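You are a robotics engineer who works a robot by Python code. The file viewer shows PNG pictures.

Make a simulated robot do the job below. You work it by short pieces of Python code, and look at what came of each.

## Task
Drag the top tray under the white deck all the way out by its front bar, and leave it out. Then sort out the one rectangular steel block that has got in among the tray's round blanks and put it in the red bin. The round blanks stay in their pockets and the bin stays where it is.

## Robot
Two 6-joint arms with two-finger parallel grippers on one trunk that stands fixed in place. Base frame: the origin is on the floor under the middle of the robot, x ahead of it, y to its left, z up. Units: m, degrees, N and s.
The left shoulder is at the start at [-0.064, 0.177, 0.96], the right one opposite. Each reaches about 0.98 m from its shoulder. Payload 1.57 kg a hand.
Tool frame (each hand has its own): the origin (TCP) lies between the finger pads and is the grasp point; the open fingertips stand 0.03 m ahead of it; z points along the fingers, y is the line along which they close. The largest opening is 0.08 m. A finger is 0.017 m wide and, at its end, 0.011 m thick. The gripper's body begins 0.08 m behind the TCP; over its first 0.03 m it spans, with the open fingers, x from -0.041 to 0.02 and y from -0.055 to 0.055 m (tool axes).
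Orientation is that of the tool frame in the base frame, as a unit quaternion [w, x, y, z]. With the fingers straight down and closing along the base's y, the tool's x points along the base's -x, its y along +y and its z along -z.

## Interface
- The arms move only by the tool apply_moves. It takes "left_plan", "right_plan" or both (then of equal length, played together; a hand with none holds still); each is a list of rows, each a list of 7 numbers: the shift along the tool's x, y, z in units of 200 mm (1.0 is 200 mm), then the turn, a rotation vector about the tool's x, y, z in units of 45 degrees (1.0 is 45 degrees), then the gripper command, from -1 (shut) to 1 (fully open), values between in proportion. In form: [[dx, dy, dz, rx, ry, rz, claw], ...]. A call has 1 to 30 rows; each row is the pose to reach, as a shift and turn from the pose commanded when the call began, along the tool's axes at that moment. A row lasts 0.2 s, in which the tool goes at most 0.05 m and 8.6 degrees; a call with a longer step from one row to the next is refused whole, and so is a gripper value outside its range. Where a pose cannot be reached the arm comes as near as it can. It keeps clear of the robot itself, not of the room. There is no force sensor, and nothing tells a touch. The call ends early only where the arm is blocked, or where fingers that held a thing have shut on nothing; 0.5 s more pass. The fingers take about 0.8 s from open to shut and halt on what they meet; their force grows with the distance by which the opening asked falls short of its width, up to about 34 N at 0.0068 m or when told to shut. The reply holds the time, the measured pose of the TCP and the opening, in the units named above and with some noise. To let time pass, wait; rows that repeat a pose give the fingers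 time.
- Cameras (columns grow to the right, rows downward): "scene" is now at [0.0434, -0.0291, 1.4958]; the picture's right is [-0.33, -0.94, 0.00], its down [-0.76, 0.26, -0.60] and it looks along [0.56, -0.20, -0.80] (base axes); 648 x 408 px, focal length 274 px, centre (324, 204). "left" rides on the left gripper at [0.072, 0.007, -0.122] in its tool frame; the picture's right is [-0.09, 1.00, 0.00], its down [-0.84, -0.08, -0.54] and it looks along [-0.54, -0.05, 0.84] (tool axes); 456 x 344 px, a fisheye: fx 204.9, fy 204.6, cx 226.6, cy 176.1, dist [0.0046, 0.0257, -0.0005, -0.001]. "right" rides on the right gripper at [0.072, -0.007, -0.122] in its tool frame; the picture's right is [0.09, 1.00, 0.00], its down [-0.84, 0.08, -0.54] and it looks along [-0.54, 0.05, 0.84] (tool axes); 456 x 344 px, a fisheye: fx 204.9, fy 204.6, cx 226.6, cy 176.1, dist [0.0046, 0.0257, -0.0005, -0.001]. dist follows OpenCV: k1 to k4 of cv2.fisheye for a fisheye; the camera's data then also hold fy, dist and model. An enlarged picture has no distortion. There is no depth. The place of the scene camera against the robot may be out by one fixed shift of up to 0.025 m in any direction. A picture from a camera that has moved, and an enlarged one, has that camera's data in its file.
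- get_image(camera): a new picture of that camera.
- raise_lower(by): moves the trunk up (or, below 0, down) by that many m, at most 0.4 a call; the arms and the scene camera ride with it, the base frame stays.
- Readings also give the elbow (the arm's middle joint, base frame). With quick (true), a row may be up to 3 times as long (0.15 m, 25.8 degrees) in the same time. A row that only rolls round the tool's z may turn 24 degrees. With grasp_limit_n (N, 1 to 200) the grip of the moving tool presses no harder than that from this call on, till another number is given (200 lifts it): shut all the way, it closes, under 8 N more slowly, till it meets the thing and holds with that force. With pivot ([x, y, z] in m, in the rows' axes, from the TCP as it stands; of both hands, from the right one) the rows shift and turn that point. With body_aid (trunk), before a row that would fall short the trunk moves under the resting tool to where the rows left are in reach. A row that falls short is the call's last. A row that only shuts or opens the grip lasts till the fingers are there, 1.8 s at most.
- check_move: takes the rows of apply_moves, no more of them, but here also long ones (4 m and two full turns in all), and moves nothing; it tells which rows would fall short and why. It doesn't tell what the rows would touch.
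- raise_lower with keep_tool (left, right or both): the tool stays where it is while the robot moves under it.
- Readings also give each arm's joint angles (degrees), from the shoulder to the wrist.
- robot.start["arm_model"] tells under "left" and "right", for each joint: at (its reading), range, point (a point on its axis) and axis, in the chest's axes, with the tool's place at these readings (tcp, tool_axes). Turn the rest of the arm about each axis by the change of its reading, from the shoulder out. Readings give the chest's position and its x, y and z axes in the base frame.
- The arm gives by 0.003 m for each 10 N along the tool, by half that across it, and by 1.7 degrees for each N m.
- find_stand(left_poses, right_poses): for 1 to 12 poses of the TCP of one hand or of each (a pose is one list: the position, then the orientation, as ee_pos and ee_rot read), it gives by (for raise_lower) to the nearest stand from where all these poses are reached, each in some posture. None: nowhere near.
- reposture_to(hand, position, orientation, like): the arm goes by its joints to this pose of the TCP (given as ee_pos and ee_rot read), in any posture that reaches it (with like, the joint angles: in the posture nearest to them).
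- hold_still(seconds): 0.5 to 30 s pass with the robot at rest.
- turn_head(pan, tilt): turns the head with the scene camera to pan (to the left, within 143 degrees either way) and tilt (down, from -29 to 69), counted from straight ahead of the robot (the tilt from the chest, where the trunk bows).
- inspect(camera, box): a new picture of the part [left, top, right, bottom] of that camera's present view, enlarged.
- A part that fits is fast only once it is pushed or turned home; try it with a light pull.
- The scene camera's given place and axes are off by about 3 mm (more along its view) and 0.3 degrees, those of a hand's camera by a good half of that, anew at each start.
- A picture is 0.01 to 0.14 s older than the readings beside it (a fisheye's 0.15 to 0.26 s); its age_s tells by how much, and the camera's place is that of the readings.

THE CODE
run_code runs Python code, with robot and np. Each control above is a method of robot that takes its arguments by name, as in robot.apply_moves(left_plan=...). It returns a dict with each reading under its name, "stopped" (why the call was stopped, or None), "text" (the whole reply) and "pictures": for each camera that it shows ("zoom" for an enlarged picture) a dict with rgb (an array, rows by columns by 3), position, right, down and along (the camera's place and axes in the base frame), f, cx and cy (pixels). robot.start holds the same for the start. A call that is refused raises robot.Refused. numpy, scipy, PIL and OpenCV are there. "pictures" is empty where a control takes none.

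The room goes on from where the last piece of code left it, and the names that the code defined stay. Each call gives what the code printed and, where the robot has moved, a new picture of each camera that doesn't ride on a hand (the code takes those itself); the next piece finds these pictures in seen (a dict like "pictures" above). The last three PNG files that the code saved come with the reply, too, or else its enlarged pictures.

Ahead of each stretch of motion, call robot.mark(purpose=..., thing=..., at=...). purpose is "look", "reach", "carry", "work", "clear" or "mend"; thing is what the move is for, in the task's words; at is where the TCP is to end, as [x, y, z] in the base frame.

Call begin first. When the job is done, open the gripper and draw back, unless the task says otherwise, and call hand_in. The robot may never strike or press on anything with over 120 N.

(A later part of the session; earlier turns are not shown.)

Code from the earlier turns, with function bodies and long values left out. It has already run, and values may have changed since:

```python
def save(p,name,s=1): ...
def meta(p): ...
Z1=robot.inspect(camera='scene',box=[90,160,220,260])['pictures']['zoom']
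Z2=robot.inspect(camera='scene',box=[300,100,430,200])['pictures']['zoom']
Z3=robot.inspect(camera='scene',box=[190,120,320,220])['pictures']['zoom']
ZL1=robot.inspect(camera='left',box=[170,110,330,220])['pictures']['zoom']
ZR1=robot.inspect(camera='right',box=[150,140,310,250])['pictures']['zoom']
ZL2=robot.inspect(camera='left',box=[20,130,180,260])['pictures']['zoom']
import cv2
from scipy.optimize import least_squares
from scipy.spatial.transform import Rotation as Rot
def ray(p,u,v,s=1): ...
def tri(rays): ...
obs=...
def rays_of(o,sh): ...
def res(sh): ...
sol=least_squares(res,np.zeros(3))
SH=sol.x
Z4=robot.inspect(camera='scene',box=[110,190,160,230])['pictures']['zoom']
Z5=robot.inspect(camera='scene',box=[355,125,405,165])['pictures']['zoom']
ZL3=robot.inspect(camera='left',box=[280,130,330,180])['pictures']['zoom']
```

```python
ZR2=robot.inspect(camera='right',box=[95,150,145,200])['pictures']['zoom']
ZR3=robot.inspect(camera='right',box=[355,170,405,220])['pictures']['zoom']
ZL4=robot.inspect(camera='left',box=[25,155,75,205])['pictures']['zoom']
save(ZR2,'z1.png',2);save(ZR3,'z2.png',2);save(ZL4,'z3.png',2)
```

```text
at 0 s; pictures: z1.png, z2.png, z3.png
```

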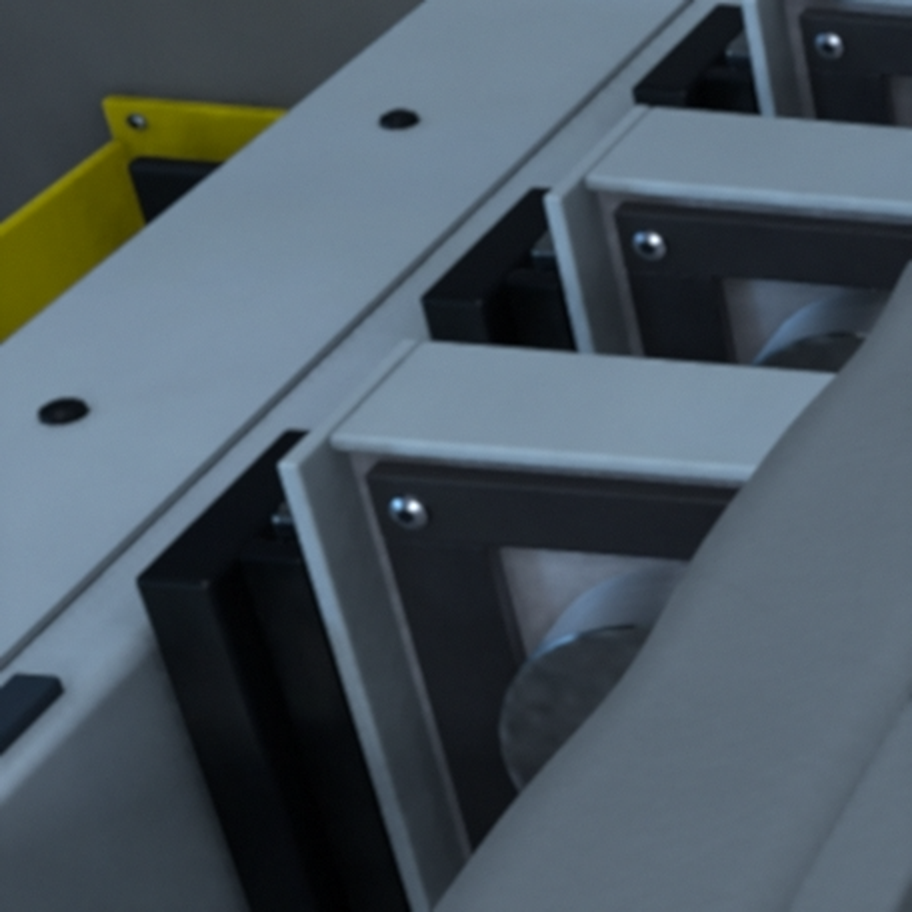

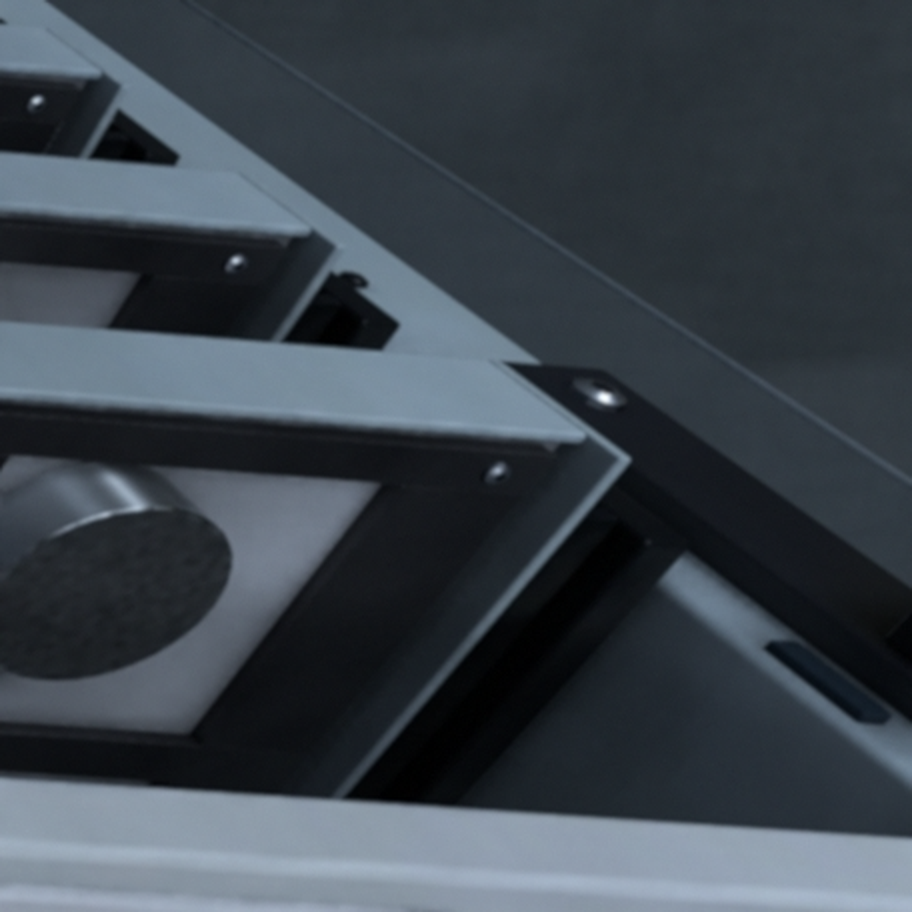

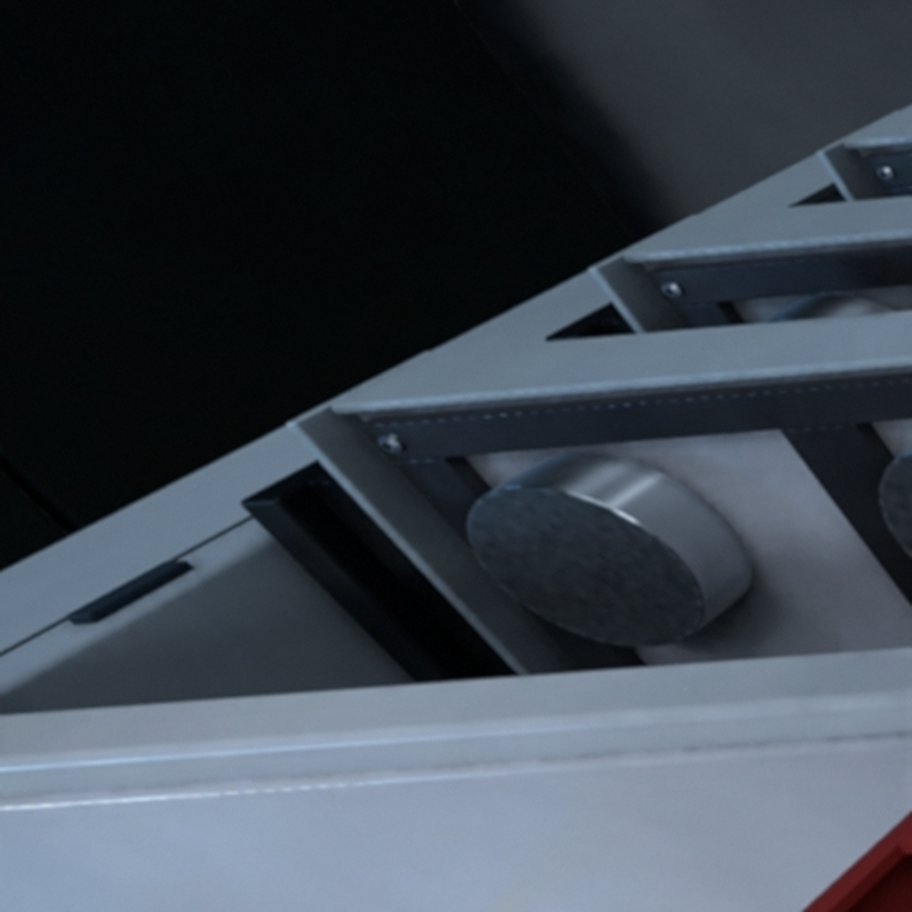

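```python
obs2={
's1':[(Z4,521,443,2,1),(ZL3,368,468,2,0),(ZR3,497,473,2,0)],
's4':[(Z5,746,459,2,1),(ZL4,391,444,2,0),(ZR2,407,512,2,0)],
'barTL':[(Z4,386,562,2,1),(ZL3,492,376,2,0),(ZR3,585,436,2,0)],
'barBL':[(Z4,512,691,2,1),(ZL3,426,288,2,0),(ZR3,492,361,2,0)],
'barTR':[(Z5,838,503,2,1),(ZR2,334,437,2,0),(ZL4,334,407,2,0)],
'barBR':[(Z5,809,647,2,1),(ZR2,419,342,2,0)],
'sideTL':[(Z4,320,528,2,1),(ZL3,532,400,2,0),(ZR3,623,457,2,0)],
'sideTR':[(Z5,864,458,2,1),(ZR2,288,466,2,0),(ZL4,293,424,2,0)],
'gridFL':[(Z4,421,510,2,1),(ZL3,458,418,2,0)],
'gridFR':[(Z5,794,482,2,1),(ZR2,368,477,2,0)],
'pocketL_top':[(Z4,695,366,2,1),(ZR3,394,486,2,0)],
'pocketR_top':[(Z5,668,451,2,1),(ZR2,488,546,2,0),(ZL4,447,459,2,0)],
}
for k,o in obs2.items():
    X,e=tri(rays_of(o,SH));print(k,X,np.array(e))
def onplane(p,u,v,s,axis,val,sc=1):
    a,d=ray(p,u,v,s);a=a+SH*sc;t=(val-a[axis])/d[axis];return a+t*d
```

```text
s1 [0.7585 0.4109 0.7296] [0.0004 0.0008 0.0012]
s4 [ 0.7558 -0.5483  0.7348] [0.0005 0.0009 0.0012]
barTL [0.7432 0.432  0.727 ] [0.0008 0.0007 0.0015]
barBL [0.7421 0.4326 0.6896] [0.0009 0.0007 0.0016]
barTR [ 0.7405 -0.561   0.7321] [0.0005 0.0013 0.0008]
barBR [ 0.7357 -0.5589  0.699 ] [0.0001 0.0001]
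sideTL [0.7434 0.4356 0.7373] [0.0005 0.0008 0.001 ]
sideTR [ 0.7405 -0.5644  0.743 ] [0.0004 0.001  0.0007]
gridFL [0.749  0.4257 0.7295] [0.0001 0.0001]
gridFR [ 0.7439 -0.5517  0.7382] [0.0001 0.0001]
pocketL_top [0.7708 0.3876 0.725 ] [0.0006 0.0006]
pocketR_top [ 0.7646 -0.5354  0.733 ] [0.0004 0.0014 0.0011]
at 0 s; pictures: none, as the robot has not moved
```

```python
allobs={k:list(v) for k,v in obs.items()}
for k,v in obs2.items(): allobs[k]=list(v)
def cam_of(p):
    if p['position'][2]>1.4: return 0
    return 1 if p['position'][1]>0 else 2
def cray(p,u,v,s,par,c=None):
    c=cam_of(p) if c is None else c
    a,d=ray(p,u,v,s)
    M=np.array([p['right'],p['down'],p['along']]).T
    q=par[6*c:6*c+6]
    d=M@Rot.from_rotvec(q[3:]).apply(M.T@d)
    return a+(q[:3] if c==0 else M@q[:3]),d/np.linalg.norm(d)
def res2(par):
    r=[];P={}
    for k,o in allobs.items():
        rs=[cray(p,u,v,s,par) for p,u,v,s,_ in o];X,e=tri(rs);P[k]=X
        for a,d in rs: r+=list(np.cross(X-a,d)/np.linalg.norm(X-a)/0.0006)
    zs=np.array([P[k][2] for k in('s1','s2','s3','s4')]);r+=list((zs-zs.mean())/0.0005)
    r+=[(P['barTL'][2]-P['barTR'][2])/0.001,(P['sideTL'][2]-P['sideTR'][2])/0.001]
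    r+=list((P['s3']-P['t3s3'])[:2]/0.001)+list((P['s2']-P['t4s2'])[:2]/0.001)
    sig=np.array([.015]*3+[np.radians(.3)]*3+([.002]*3+[np.radians(.2)]*3)*2)
    return np.r_[r,par/sig]
PAR=least_squares(res2,np.zeros(18)).x;print(PAR.reshape(3,6))
PT={}
for k,o in allobs.items():
    X,e=tri([cray(p,u,v,s,PAR) for p,u,v,s,_ in o]);PT[k]=X;print(k,X,np.array(e))
def onp(p,u,v,s,axis,val,c=None):
    a,d=cray(p,u,v,s,PAR,c);t=(val-a[axis])/d[axis];return a+t*d
```

```text
[[-0.0042 -0.0036 -0.0086  0.0018  0.0025  0.0027]
 [ 0.0001 -0.0005  0.0011 -0.0005 -0.0013  0.0012]
 [ 0.      0.0007 -0.0012 -0.0002  0.0033 -0.002 ]]
s1 [0.7537 0.4066 0.7371] [0.0002 0.0001 0.0002]
s2 [0.7528 0.0815 0.7383] [0.0002 0.0002 0.0001]
s3 [ 0.7538 -0.2322  0.7366] [0.0006 0.0004 0.0003 0.0002]
s4 [ 0.754  -0.5448  0.7373] [0.0003 0.0001 0.0002]
t2s1 [0.7525 0.4058 0.6225] [0.0001 0.0001]
t2s2 [0.7526 0.0817 0.623 ] [0.0001 0.0001]
t2s3 [ 0.7538 -0.2326  0.6215] [0.0001 0.0001 0.0001]
t3s3 [ 0.7536 -0.2325  0.5056] [0.0003 0.0003 0.0002]
t3s2 [0.7528 0.0811 0.507 ] [0.0001 0.0001]
t4s2 [0.7528 0.0814 0.3914] [0.0002 0.0002]
lTL [ 0.745  -0.0476  0.9587] [0.0001 0.0001]
lTR [ 0.746  -0.1532  0.958 ] [0.0003 0.0003]
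lBR [ 0.7444 -0.1527  0.9348] [0.0004 0.0003 0.0001]
lBL [ 0.744  -0.0469  0.9354] [0.0004 0.0002 0.0003]
barTL [0.7385 0.4274 0.7346] [0.0007 0.0002 0.0005]
barBL [0.7376 0.4281 0.6976] [0.0007 0.0002 0.0005]
barTR [ 0.7387 -0.5574  0.7346] [0.0001 0.0001 0.    ]
barBR [ 0.7415 -0.5614  0.6925] [0.0001 0.0001]
sideTL [0.7387 0.4309 0.7449] [0.0001 0.0002 0.0001]
sideTR [ 0.7388 -0.5608  0.7454] [0.0002 0.0003 0.0001]
gridFL [0.7461 0.4221 0.7353] [0.0002 0.0002]
gridFR [ 0.7507 -0.555   0.7308] [0.0002 0.0002]
pocketL_top [0.7646 0.3825 0.7334] [0.0001 0.0001]
pocketR_top [ 0.7627 -0.5318  0.7356] [0.0003 0.0004 0.0003]
at 0 s; pictures: none, as the robot has not moved
```

```python
# deck lower front edge: line along y seen from the scene and the left camera
def line_xz(items):
    A=[];b=[]
    for p,u,v,s in items:
        a,d=cray(p,u,v,s,PAR);n=np.array([d[2],-d[0]]);n/=np.linalg.norm(n);A.append(n);b.append(n@a[[0,2]])
    return np.linalg.lstsq(np.array(A),np.array(b),rcond=None)[0]
print('deck low edge',line_xz([(Z1,530,126,2),(ZL1,575,892,3),(ZR1,515,881,3)]))
print('deck top edge',line_xz([(Z1,530,78,2),(ZL1,575,942,3)]))
print('deck top edge2',line_xz([(Z1,530,46,2),(ZL1,575,990,3)]))
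print('blank top',tri([cray(Z3,957,309,2,PAR),cray(ZR1,701,742,3,PAR),cray(ZL2,1005,578,3,PAR)]))
for u,v in[(878,322),(1038,296),(950,255),(965,364)]: print(onp(Z3,u,v,2,2,0.757))
print('pockets')
for u,v in[(84,612),(386,541),(453,525),(738,456),(801,441),(1068,376),(1128,358)]: print(onp(Z3,u,v,2,2,0.735))
for u,v in[(423,356),(690,295),(422,346),(412,322)]: print(onp(Z3,u,v,2,2,0.728),onp(Z3,u,v,2,2,0.735))
print('grid front face',onp(Z4,421,510,2,0,0.746),onp(Z4,440,528,2,0,0.746))
def quat(R): q=Rot.from_matrix(R).as_quat();return [q[3],q[0],q[1],q[2]]
def mat(q): return Rot.from_quat([q[1],q[2],q[3],q[0]]).as_matrix()
def Rside(yaw,pitch,sgn):
    # fingers along +x, closing vertically; sgn=+1: tool y up (tool x = +y base)
    R=np.array([[0,sgn,0],[0,0,sgn],[1,0,0]],float).T
    return Rot.from_euler('y',pitch,degrees=True).as_matrix()@Rot.from_euler('z',yaw,degrees=True).as_matrix()@R
print(np.linalg.det(Rside(0,0,1)))
r=robot.find_stand(right_poses=[[x,-0.1,0.715]+quat(Rside(0,0,1)) for x in(0.735,0.6,0.5,0.44)]);print(r)
```

```text
deck low edge [0.7609 0.8705]
deck top edge [0.7638 0.8899]
deck top edge2 [0.781  0.8903]
blank top (array([ 0.8011, -0.1758,  0.7532]), [np.float64(0.0011674132788990065), np.float64(0.000750794197800158), np.float64(0.0018017486740307146)])
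[ 0.8027 -0.1384  0.757 ]
[ 0.7946 -0.2132  0.757 ]
[ 0.8353 -0.1819  0.757 ]
[ 0.7631 -0.169   0.757 ]
pockets
[0.7669 0.224  0.735 ]
[0.7644 0.0967 0.735 ]
[0.764  0.0676 0.735 ]
[ 0.7628 -0.0602  0.735 ]
[ 0.7623 -0.0893  0.735 ]
[ 0.7613 -0.2164  0.735 ]
[ 0.7632 -0.2465  0.735 ]
[0.8825 0.067  0.728 ] [0.8747 0.0661 0.735 ]
[ 0.8815 -0.061   0.728 ] [ 0.8737 -0.0608  0.735 ]
[0.8894 0.0665 0.728 ] [0.8816 0.0656 0.735 ]
[0.9075 0.0689 0.728 ] [0.8995 0.068  0.735 ]
grid front face [0.746  0.4218 0.7355] [0.746  0.4217 0.7303]
1.0
{'stopped': None, 'text': 'by: -0.2', 'by': -0.2, 'pictures': {}}
at 0 s; pictures: scene
```

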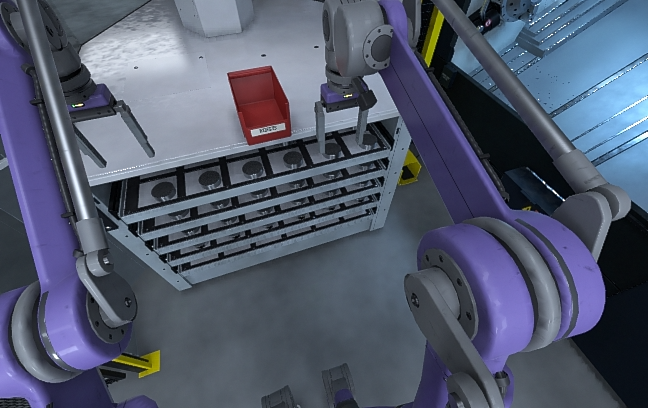

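```python
import time
t=time.time()
for hand,y,yaw,pitch in [('right',-0.065,0,0),('right',-0.065,0,15),('right',-0.065,0,33),('right',-0.065,30,0),('right',-0.23,30,0),('right',-0.23,45,0),('right',-0.4,30,0),('right',-0.4,45,0),('left',-0.065,0,0),('left',-0.065,0,15),('left',-0.065,0,33),('left',-0.065,30,0),('left',-0.1,45,0)]:
    out=[]
    for xe in (0.55,0.45,0.38,0.3):
        r=robot.find_stand(**{hand+'_poses':[[x,y,0.715]+quat(Rside(yaw,pitch,1)) for x in np.linspace(0.735,xe,4)]});out.append(r['by'])
    print(hand,y,yaw,pitch,out,round(time.time()-t))
```

```text
right -0.065 0 0 [-0.1, -0.2, None, None] 0
right -0.065 0 15 [-0.1, -0.2, -0.2, None] 1
right -0.065 0 33 [0.0, -0.1, -0.1, None] 2
right -0.065 30 0 [-0.2, -0.2, None, None] 2
right -0.23 30 0 [-0.2, -0.2, -0.2, None] 2
right -0.23 45 0 [-0.2, -0.2, -0.2, -0.2] 3
right -0.4 30 0 [-0.2, -0.2, -0.2, -0.2] 3
right -0.4 45 0 [None, None, None, None] 4
left -0.065 0 0 [-0.2, -0.2, -0.2, None] 4
left -0.065 0 15 [-0.2, -0.2, -0.2, -0.2] 5
left -0.065 0 33 [0.0, 0.0, -0.1, -0.1] 5
left -0.065 30 0 [-0.2, -0.2, -0.2, -0.2] 6
left -0.1 45 0 [None, None, None, None] 6
at 0 s; pictures: scene
```

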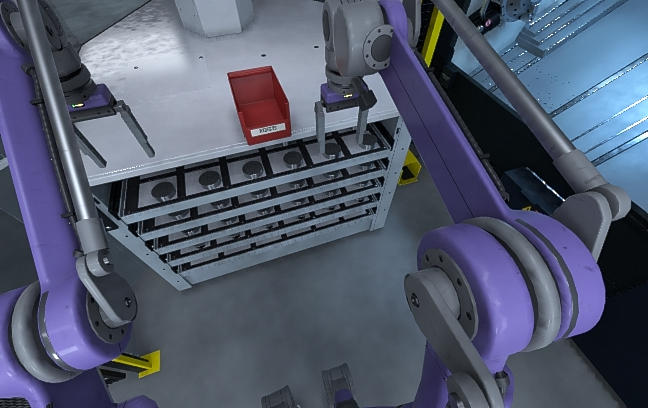

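```python
for yaw in (5,10,15,20,25):
    print(yaw,[robot.find_stand(left_poses=[[x,-0.075,0.715]+quat(Rside(yaw,0,1)) for x in np.linspace(0.735,xe,6)])['by'] for xe in (0.38,0.3,0.25)])
robot.mark(purpose='reach',thing="top tray's front bar",at=[0.73,-0.075,0.715])
st=robot.raise_lower(by=-0.2);print(st['text'])
```

```text
5 [-0.2, None, None]
10 [-0.2, None, None]
15 [-0.2, -0.2, None]
20 [-0.2, -0.2, None]
25 [-0.2, -0.2, None]
clock: 3.0
left_ee_pos: [0.5707, 0.2109, 0.8729]
left_ee_rot: [-0.033, 0.0, 0.999, 0.001]
left_width: 0.0798
left_joint angles: [3.4, 40.7, 0.0, 45.7, 0.4, 79.9, -3.5]
left_elbow: [0.22, 0.1895, 0.9555]
right_ee_pos: [0.4772, -0.2265, 0.8922]
right_ee_rot: [0.0, -0.001, 1.0, 0.0]
right_width: 0.0798
right_joint angles: [6.6, 9.6, 0.0, 64.5, 1.6, 76.3, -6.7]
right_elbow: [0.0714, -0.1849, 1.0729]
trunk travel left (down, up): [-0.045, 0.283]
chest position: [-0.0921, -0.0007, 0.7638]
chest axes: [[0.9711, 0.0, -0.2387], [0.0, 1.0, -0.0001], [0.2387, 0.0001, 0.9711]]
head pan, tilt: [-19.2, 53.4]
the left hand was carried 0.014 m aside
at 3 s; pictures: scene
```

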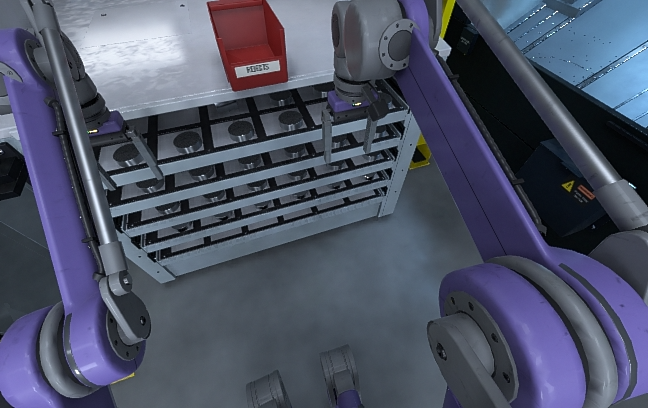

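```python
L1=robot.get_image(camera='left')['pictures']['left'];R1=robot.get_image(camera='right')['pictures']['right']
Z6=robot.inspect(camera='scene',box=[170,70,330,170])['pictures']['zoom']
print(meta(Z6),meta(L1),meta(R1))
save(L1,'l.png',2);save(R1,'r.png',2);save(Z6,'z.png',2)
```

```text
{'position': array([ 0.0842, -0.0291,  1.2888]), 'right': array([-0.3288, -0.9444,  0.0001]), 'down': array([-0.758 ,  0.2638, -0.5965]), 'along': array([ 0.5633, -0.1962, -0.8026]), 'f': 1111.6, 'cx': 623.7, 'cy': 544.2, 'age_s': 0.044} {'position': array([0.5077, 0.2167, 0.9997]), 'right': array([ 0.0924,  0.9957, -0.0015]), 'down': array([ 0.8701, -0.0801,  0.4863]), 'along': array([ 0.4841, -0.0462, -0.8738]), 'f': 204.9, 'cx': 226.6, 'cy': 176.1, 'fy': 204.6, 'dist': array([ 0.0046,  0.0257, -0.0005, -0.001 ]), 'model': 'fisheye', 'age_s': 0.229} {'position': array([ 0.4053, -0.2339,  1.0142]), 'right': array([-0.0913,  0.9958, -0.0004]), 'down': array([0.8373, 0.0769, 0.5413]), 'along': array([ 0.5391,  0.049 , -0.8408]), 'f': 204.9, 'cx': 226.6, 'cy': 176.1, 'fy': 204.6, 'dist': array([ 0.0046,  0.0257, -0.0005, -0.001 ]), 'model': 'fisheye', 'age_s': 0.178}
at 3 s; pictures: l.png, r.png, z.png
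```

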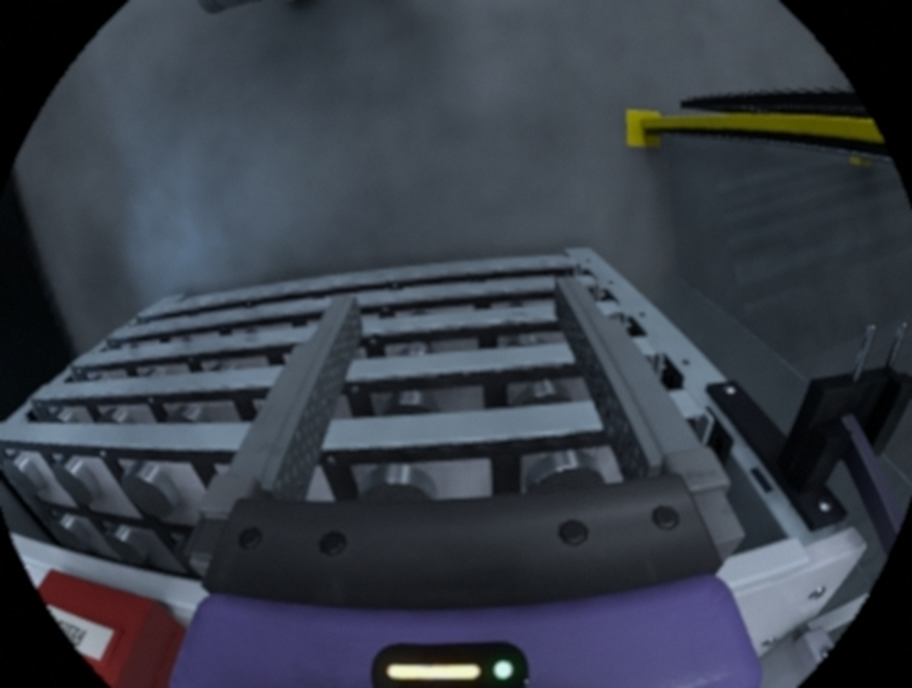

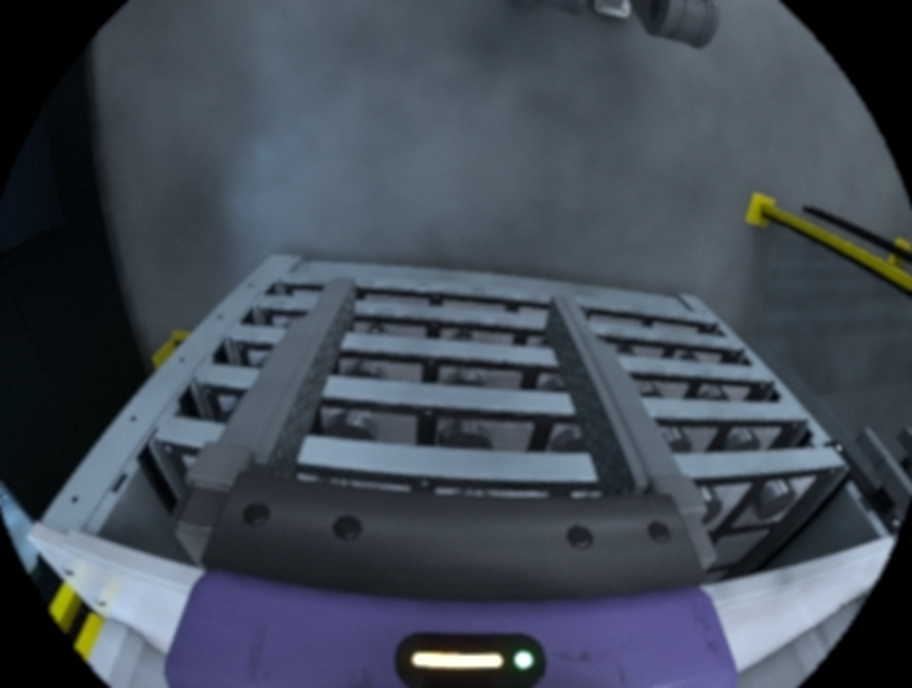

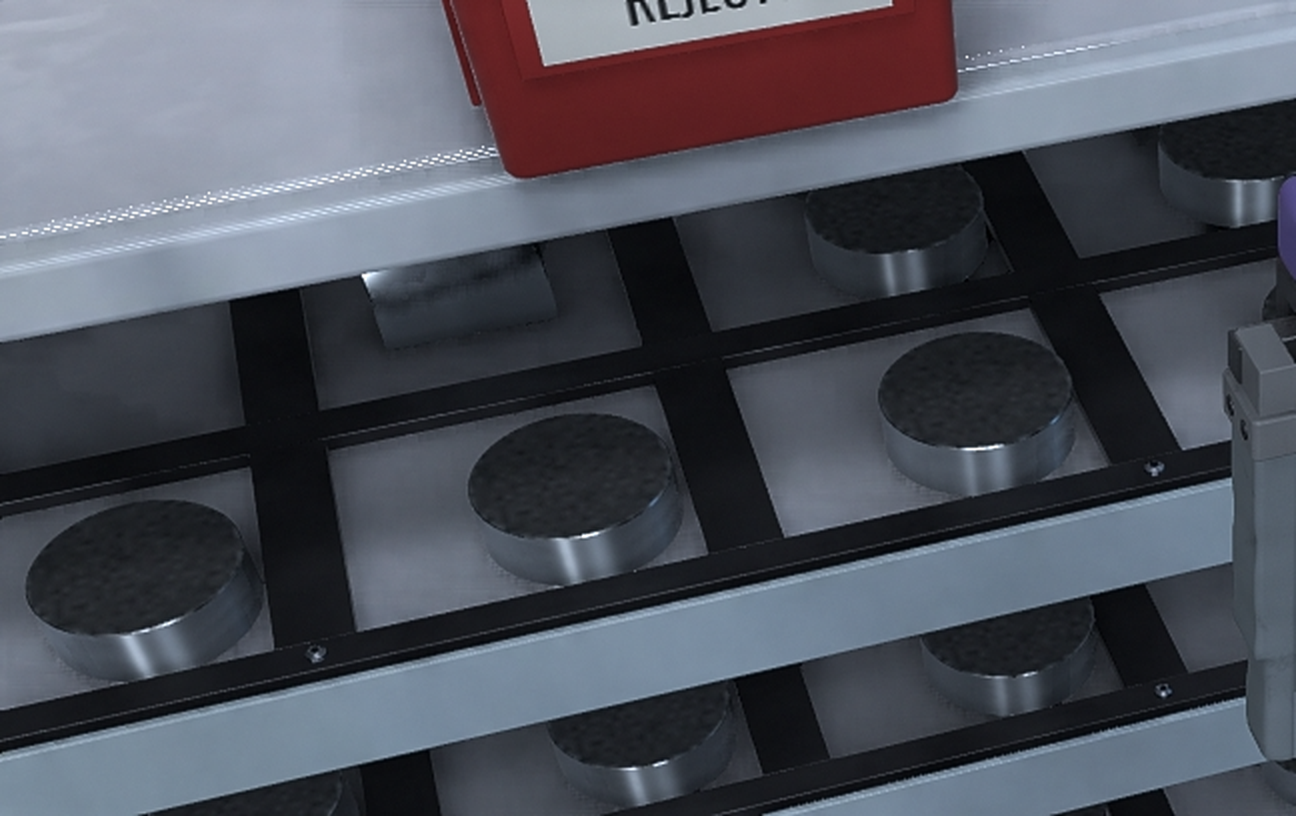

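```python
from scipy.spatial.transform import Slerp
print('screw check',onp(Z6,316,654,2,2,0.737,0),onp(Z6,1154,467,2,2,0.737,0))
print('block',onp(Z6,386,349,2,2,0.729,0),onp(Z6,556,319,2,2,0.729,0))
def pose(st,h): return np.array(st[h+'_ee_pos'],float),mat(st[h+'_ee_rot'])
def rows_from(p0,R0,poses):
    rows=[]
    for p,R,g in poses:
        rows.append([float(x) for x in list(R0.T@(np.array(p)-p0)/0.2)+list(Rot.from_matrix(R0.T@R).as_rotvec(degrees=True)/45)+[g]])
    return rows
def steps(p0,R0,poses):
    ps=[p0]+[np.array(p[0]) for p in poses];Rs=[R0]+[p[1] for p in poses]
    return max(np.linalg.norm(b-a) for a,b in zip(ps,ps[1:])),max(np.degrees(Rot.from_matrix(a.T@b).magnitude()) for a,b in zip(Rs,Rs[1:]))
def ease(n,a=0.25):
    t=np.arange(1,n+1)/n;v=1/(1-a)
    return np.where(t<a,v*t*t/(2*a),np.where(t>1-a,1-v*(1-t)**2/(2*a),v*(t-a/2))).clip(0,1)
def slerp(Ra,Rb,s): return Ra@Rot.from_rotvec(Rot.from_matrix(Ra.T@Rb).as_rotvec()*s).as_matrix()
def bez(P,s):
    P=[np.array(p,float) for p in P]
    while len(P)>1: P=[a+(b-a)*s for a,b in zip(P,P[1:])]
    return P[0]
def ik(st,h,p,R):
    C=np.array(st['chest axes']).T;c=np.array(st['chest position'])
    w=C.T@(np.array(p)-0.22*R[:,2]-c)-np.array([0.03,0.1766 if h=='left' else -0.1766,0])
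    q1=np.arctan2(w[1],w[0]);r=np.hypot(w[0],w[1])-0.1;d=np.hypot(r,w[2]);a,b=0.3432,0.3167
    ph=np.arctan2(r,w[2]);q2=ph-np.arccos((a*a+d*d-b*b)/(2*a*d));q4=ph+np.arccos((b*b+d*d-a*a)/(2*b*d))
    Rl=Rot.from_euler('z',-q1).as_matrix()@C.T@R;z=Rl[:,2]
    q6=np.arccos(z[0]);roll=np.arctan2(z[1],-z[2])
    B=Rot.from_euler('x',roll).as_matrix()@Rot.from_euler('y',q6).as_matrix()
    y=B.T@Rl[:,1];q7=-np.arctan2(y[2],y[1])
    s=1 if h=='left' else -1
    return np.degrees([s*q1,q2,q4,-s*roll,q6,s*q7]).round(1)
pL,RL=pose(st,'left');print(ik(st,'left',pL,RL),ik(st,'right',*pose(st,'right')))
RG=Rside(15,0,1);PG=np.array([0.7305,-0.083,0.7155])
PPRE=PG-RG[:,2]*0.065
path=[(bez([pL,[0.56,0.05,0.76],PPRE-RG[:,2]*0.06,PPRE],s),slerp(RL,RG,s),1.0) for s in ease(18,0.2)]
print(steps(pL,RL,path))
for p,R,g in path: print(p,p-0.22*R[:,2],ik(st,'left',p,R))
for x in (0.73,0.6,0.5,0.4,0.35,0.3): print(x,ik(st,'left',[x,PG[1],PG[2]],RG))
chk=path+[([x,PG[1],PG[2]],RG,1) for x in (0.73,0.6,0.5,0.45,0.4,0.35,0.3,0.27)]
print(robot.check_move(left_plan=rows_from(pL,RL,chk))['text'])
```

```text
screw check [0.7551 0.0818 0.737 ] [ 0.756  -0.2328  0.737 ]
block [0.9437 0.0387 0.729 ] [ 0.9413 -0.0305  0.729 ]
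[ 3.6 40.  46.6  0.5 80.  -3.6] [ 6.4  9.4 64.6  1.6 76.3 -6.7]
(np.float64(0.03738029571977179), np.float64(7.893967894321388))
[0.5704 0.2062 0.8697] [0.5827 0.2029 1.0893] [ 2.8 36.3 50.7 -0.4 79.4 -3.2]
[0.5697 0.1923 0.8601] [0.575  0.1805 1.0798] [ 0.5 30.9 57.2 -3.1 77.6 -2. ]
[0.5692 0.169  0.845 ] [0.5623 0.1436 1.0634] [-3.5 26.  64.  -7.8 74.9  0.2]
[0.5698 0.1375 0.8259] [0.5453 0.0947 1.0403] [ -8.8  22.2  71.  -14.9  72.1   3.6]
[0.572  0.105  0.8075] [0.5281 0.0457 1.0148] [-14.3  20.4  77.2 -22.8  70.2   7.1]
[0.5755 0.0736 0.791 ] [0.5117 0.0001 0.9883] [-19.3  20.2  82.7 -30.9  69.1  10.3]
[0.5803 0.0436 0.7762] [ 0.4966 -0.0416  0.961 ] [-23.7  21.2  87.8 -38.9  68.5  12.7]
[0.5863 0.0154 0.7632] [ 0.4829 -0.0789  0.9329] [-27.6  23.   92.6 -46.7  68.3  14.3]
[ 0.5935 -0.0106  0.7519] [ 0.4709 -0.111   0.9045] [-30.7  25.5  97.  -54.3  68.   15.1]
[ 0.6016 -0.0341  0.7422] [ 0.4609 -0.1376  0.8759] [-33.1  28.3 101.2 -61.7  67.4  15.3]
[ 0.6106 -0.0546  0.734 ] [ 0.4531 -0.1582  0.8474] [-34.9  31.3 105.  -68.9  66.3  14.9]
[ 0.6204 -0.0718  0.7274] [ 0.4477 -0.1725  0.8194] [-35.9  34.3 108.5 -76.   64.5  14.2]
[ 0.6309 -0.0854  0.7224] [ 0.445  -0.18    0.7923] [-36.3  37.2 111.8 -83.   62.1  13.6]
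[ 0.6419 -0.0949  0.7187] [ 0.445  -0.1807  0.7664] [-36.   39.7 114.9 -90.2  58.9  13.2]
[ 0.6528 -0.0999  0.7165] [ 0.4477 -0.1747  0.7432] [-35.1  41.9 117.6 -97.3  55.3  13.4]
[ 0.661  -0.1008  0.7157] [ 0.4513 -0.1661  0.7274] [ -34.    43.3  119.4 -102.8   52.3   14.2]
[ 0.666  -0.1002  0.7155] [ 0.4541 -0.1593  0.7184] [ -33.2   44.   120.5 -106.4   50.4   14.9]
[ 0.6677 -0.0998  0.7155] [ 0.4552 -0.1568  0.7155] [ -33.    44.2  120.8 -107.6   49.7   15.2]
0.73 [ -28.8   49.9  112.7 -108.8   45.8   16.9]
0.6 [ -35.2   37.1  130.6 -107.    51.9   14.3]
0.5 [ -42.1   31.1  142.2 -105.7   58.5   12. ]
0.4 [ -51.3   28.2  153.2 -104.5   67.4    9.3]
0.35 [ -57.1   28.   158.7 -104.    73.     7.8]
0.3 [ -63.7   28.9  164.1 -103.6   79.4    6.2]
left hand would fall short: row 10, 11, 12, 13, 14, 15, 16, 17, 18, 19, 20, 21 (row 10: the arm would meet the other arm; short by 0.003 m and 1.0 degrees; another posture of the arm reaches the last pose; with body_aid the robot looks for a place from which the rows are in reach)
at 3 s; pictures: scene
```

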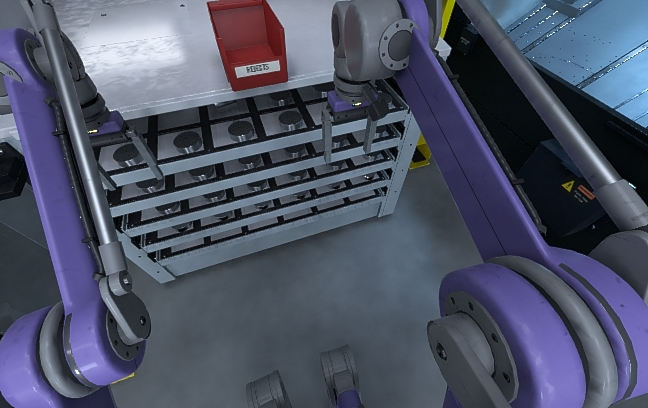

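```python
n=20
ss=ease(n,0.2);sr=np.r_[ease(17,0.15),np.ones(n-17)]
w0=pL-0.22*RL[:,2];w1=PPRE-0.22*RG[:,2]
path=[]
for s,q in zip(ss,sr):
    R=slerp(RL,RG,q);w=bez([w0,[0.50,0.08,0.88],[0.41,-0.08,0.7155],w1],s);path.append((w+0.22*R[:,2],R,1.0))
print(steps(pL,RL,path))
for p,R,g in path: print(p,p-0.22*R[:,2],ik(st,'left',p,R))
chk=path+[([x,PG[1],PG[2]],RG,1) for x in (0.73,0.6,0.5,0.45,0.4,0.35,0.3,0.27)]
print(robot.check_move(left_plan=rows_from(pL,RL,chk))['text'])
```

```text
(np.float64(0.033631949504092255), np.float64(7.866653126520971))
[0.5719 0.2119 0.8678] [0.5832 0.2074 1.0875] [ 3.3 36.2 51.2 -0.6 79.1 -3.9]
[0.5759 0.2145 0.8533] [0.5772 0.1981 1.0726] [ 2.3 31.  58.5 -3.8 76.4 -4.5]
[0.5827 0.2168 0.8316] [0.5672 0.1825 1.0484] [ 0.7 26.3 66.6 -9.2 72.2 -5.2]
[0.5877 0.2119 0.8042] [0.5533 0.1604 1.0152] [ -1.7  22.4  75.2 -15.3  68.   -4.8]
[0.5917 0.2016 0.7762] [0.5377 0.1347 0.9788] [ -4.4  20.   83.4 -22.1  64.3  -3.5]
[0.5965 0.1886 0.7527] [0.5226 0.1088 0.9439] [ -7.3  19.   90.5 -29.2  61.1  -1.8]
[0.602  0.1731 0.7334] [0.5082 0.0829 0.9109] [-10.2  19.   97.  -36.8  58.4   0.3]
[0.6079 0.1549 0.7184] [0.4947 0.0572 0.8798] [-13.1  19.9 102.8 -44.8  56.2   2.5]
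[0.6141 0.134  0.7075] [0.4823 0.0317 0.8509] [-15.9  21.5 107.9 -53.   54.4   4.9]
[0.6205 0.1106 0.7005] [0.4713 0.0067 0.8243] [-18.6  23.7 112.5 -61.2  53.1   7.1]
[0.627  0.0848 0.6972] [ 0.4618 -0.0177  0.8002] [-21.2  26.2 116.3 -69.6  52.    9.1]
[0.6334 0.0568 0.6975] [ 0.454  -0.0412  0.7788] [-23.6  29.  119.4 -77.8  51.1  11. ]
[0.6397 0.0268 0.701 ] [ 0.4482 -0.0639  0.7601] [-25.8  31.8 121.7 -86.   50.3  12.5]
[ 0.6458 -0.0049  0.7075] [ 0.4445 -0.0853  0.7445] [-27.8  34.6 123.1 -94.2  49.4  13.9]
[ 0.6515 -0.037   0.7155] [ 0.4431 -0.1055  0.7321] [ -29.5   37.3  123.8 -101.8   48.5   15.1]
[ 0.656  -0.0643  0.7189] [ 0.4443 -0.1243  0.723 ] [ -30.9   39.8  123.6 -106.5   48.3   15.7]
[ 0.6601 -0.0824  0.7179] [ 0.4476 -0.1394  0.7179] [ -32.    41.9  122.8 -107.8   48.8   15.6]
[ 0.6639 -0.0924  0.716 ] [ 0.4514 -0.1493  0.716 ] [ -32.6   43.2  121.8 -107.7   49.4   15.4]
[ 0.6667 -0.098   0.7155] [ 0.4542 -0.1549  0.7155] [ -32.9   44.   121.1 -107.6   49.7   15.2]
[ 0.6677 -0.0998  0.7155] [ 0.4552 -0.1568  0.7155] [ -33.    44.2  120.8 -107.6   49.7   15.2]
every row is in reach
at 3 s; pictures: scene
```

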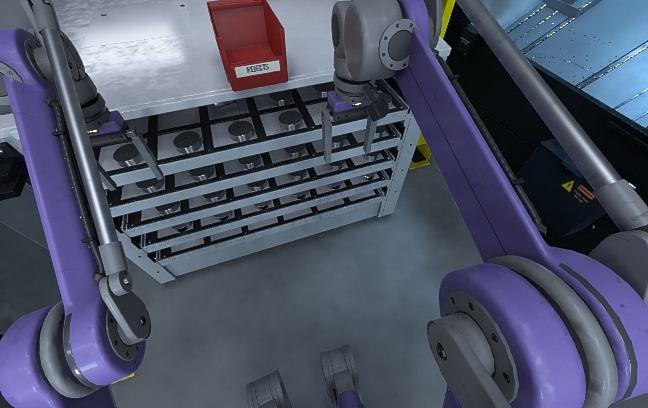

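```python
robot.mark(purpose='reach',thing="top tray's front bar",at=[float(x) for x in PG])
st=robot.apply_moves(left_plan=rows_from(pL,RL,path));print(st['text'])
L2=robot.get_image(camera='left')['pictures']['left'];save(L2,'l.png',2)
ZL5=robot.inspect(camera='left',box=[120,60,340,280])['pictures']['zoom'];save(ZL5,'z.png',2);print(meta(ZL5))
```

```text
clock: 7.4
left_ee_pos: [0.6678, -0.1003, 0.7144]
left_ee_rot: [0.431, 0.429, 0.562, 0.561]
left_width: 0.0798
left_joint angles: [-33.0, 44.5, 0.0, 120.5, -107.4, 49.8, 15.2]
left_elbow: [0.1932, 0.0465, 0.9446]
right_ee_pos: [0.4772, -0.2265, 0.8917]
right_ee_rot: [0.0, -0.001, 1.0, 0.0]
right_width: 0.0798
right_joint angles: [6.6, 9.6, 0.0, 64.6, 1.6, 76.3, -6.7]
right_elbow: [0.0734, -0.1848, 1.073]
left joints allow a turn about the tool's z of: [180.0, -150.0]
trunk travel left (down, up): [-0.045, 0.283]
chest position: [-0.0923, -0.0007, 0.7637]
chest axes: [[0.9712, 0.0, -0.2385], [0.0, 1.0, 0.0], [0.2385, 0.0, 0.9712]]
head pan, tilt: [-19.2, 53.4]
{'position': array([ 0.5333, -0.0632,  0.7228]), 'right': array([ 0.0235, -0.0888,  0.9958]), 'down': array([-0.3054, -0.949 , -0.0774]), 'along': array([ 0.952 , -0.3023, -0.0495]), 'f': 340.7, 'cx': 219.2, 'cy': 243.3, 'age_s': 0.238}
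at 7 s; pictures: scene, l.png, z.png
```

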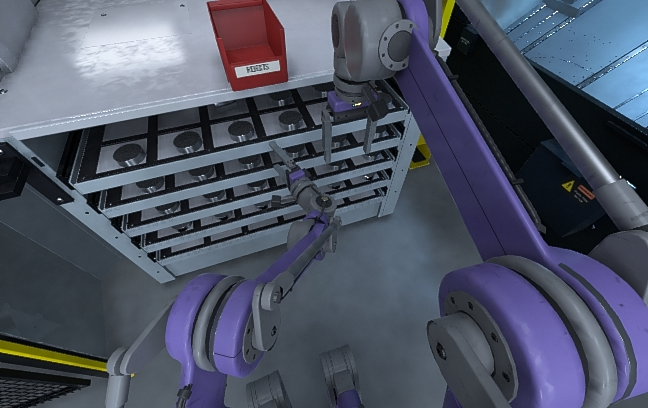

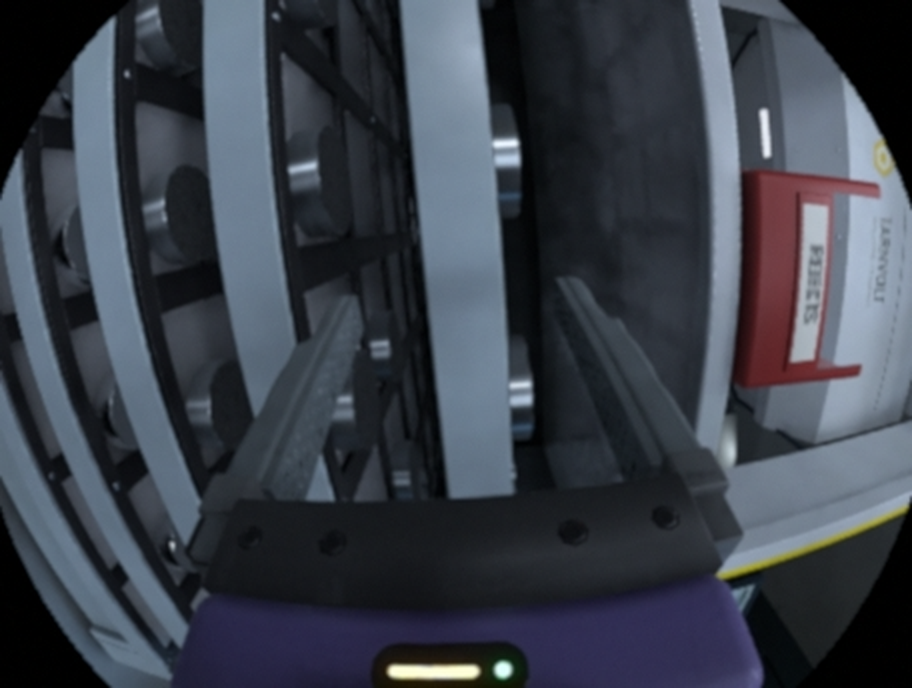

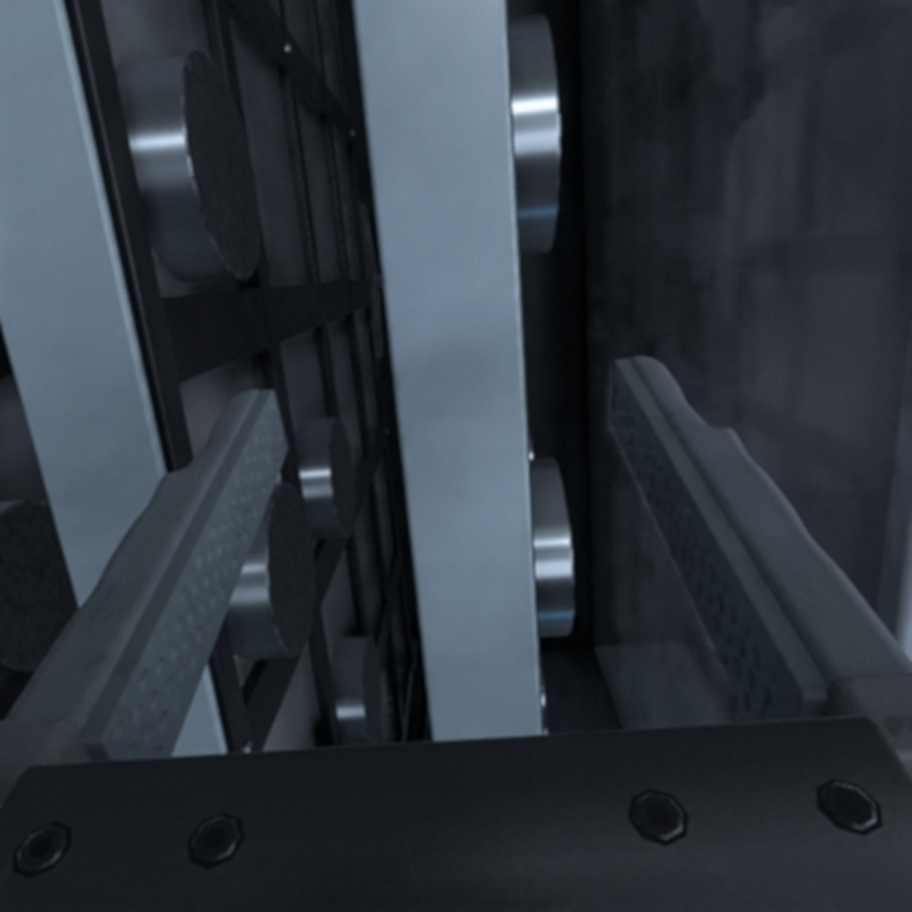

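```python
a=onp(ZL5,393,380,2,0,0.7395,1);b=onp(ZL5,526,380,2,0,0.7395,1);print(a,b)
zc=(a[2]+b[2])/2;print(zc)
assert abs(zc-0.7155)<0.004
PG=np.array([0.737,-0.0812,zc])
pc,Rc=PPRE,RG
path=[(PPRE+(PG-PPRE)*s,RG,1.0-0.4*s) for s in ease(5,0.3)]+[(PG,RG,-1.0)]
st=robot.apply_moves(left_plan=rows_from(pc,Rc,path));print(st['text'])
ZL6=robot.inspect(camera='left',box=[150,90,310,250])['pictures']['zoom'];save(ZL6,'l.png',2)
Z7=robot.inspect(camera='scene',box=[220,100,320,180])['pictures']['zoom'];save(Z7,'z.png',2)
```

```text
[ 0.7395 -0.0933  0.7012] [ 0.7395 -0.0968  0.741 ]
0.7210574994101584
Traceback (most recent call last):
  File "code16", line 4, in <module>
    assert abs(zc-0.7155)<0.004
           ^^^^^^^^^^^^^^^^^^^^
AssertionError
at 7 s; pictures: none, as the robot has not moved
```

```python
pL,RL=pose(st,'left')
def proj(p,X,s=1):
    d=np.array(X)-p['position'];z=d@p['along']
    return ((p['cx']+p['f']*(d@p['right'])/z+0.5)*s-0.5,(p['cy']+p['f']*(d@p['down'])/z+0.5)*s-0.5)
for y in(-0.04,0.04):
    for x in(0.0085,-0.0085): print(y,x,np.array(proj(ZL5,pL+RL@[x,y,0.03],2)))
print(onplane(ZL5,393,380,2,0,0.7395,0),onplane(ZL5,526,380,2,0,0.7395,0))
print('2nd tray',onplane(ZL5,0,320,2,0,0.7395,0),onplane(ZL5,146,380,2,0,0.7395,0))
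ZL7=robot.inspect(camera='left',box=[350,80,450,200])['pictures']['zoom'];save(ZL7,'l.png',2)
ZR4=robot.inspect(camera='right',box=[170,180,270,260])['pictures']['zoom'];save(ZR4,'r.png',2)
ZL8=robot.inspect(camera='left',box=[60,180,280,300])['pictures']['zoom'];save(ZL8,'z.png',2)
```

```text
-0.04 0.0085 [260.3972 380.4669]
-0.04 -0.0085 [276.3589 442.6488]
0.04 0.0085 [598.7041 350.2318]
0.04 -0.0085 [596.5133 415.6069]
[ 0.7395 -0.0936  0.7012] [ 0.7395 -0.097   0.7413]
2nd tray [ 0.7395 -0.0657  0.5859] [ 0.7395 -0.0871  0.6259]
at 7 s; pictures: l.png, r.png, z.png
```

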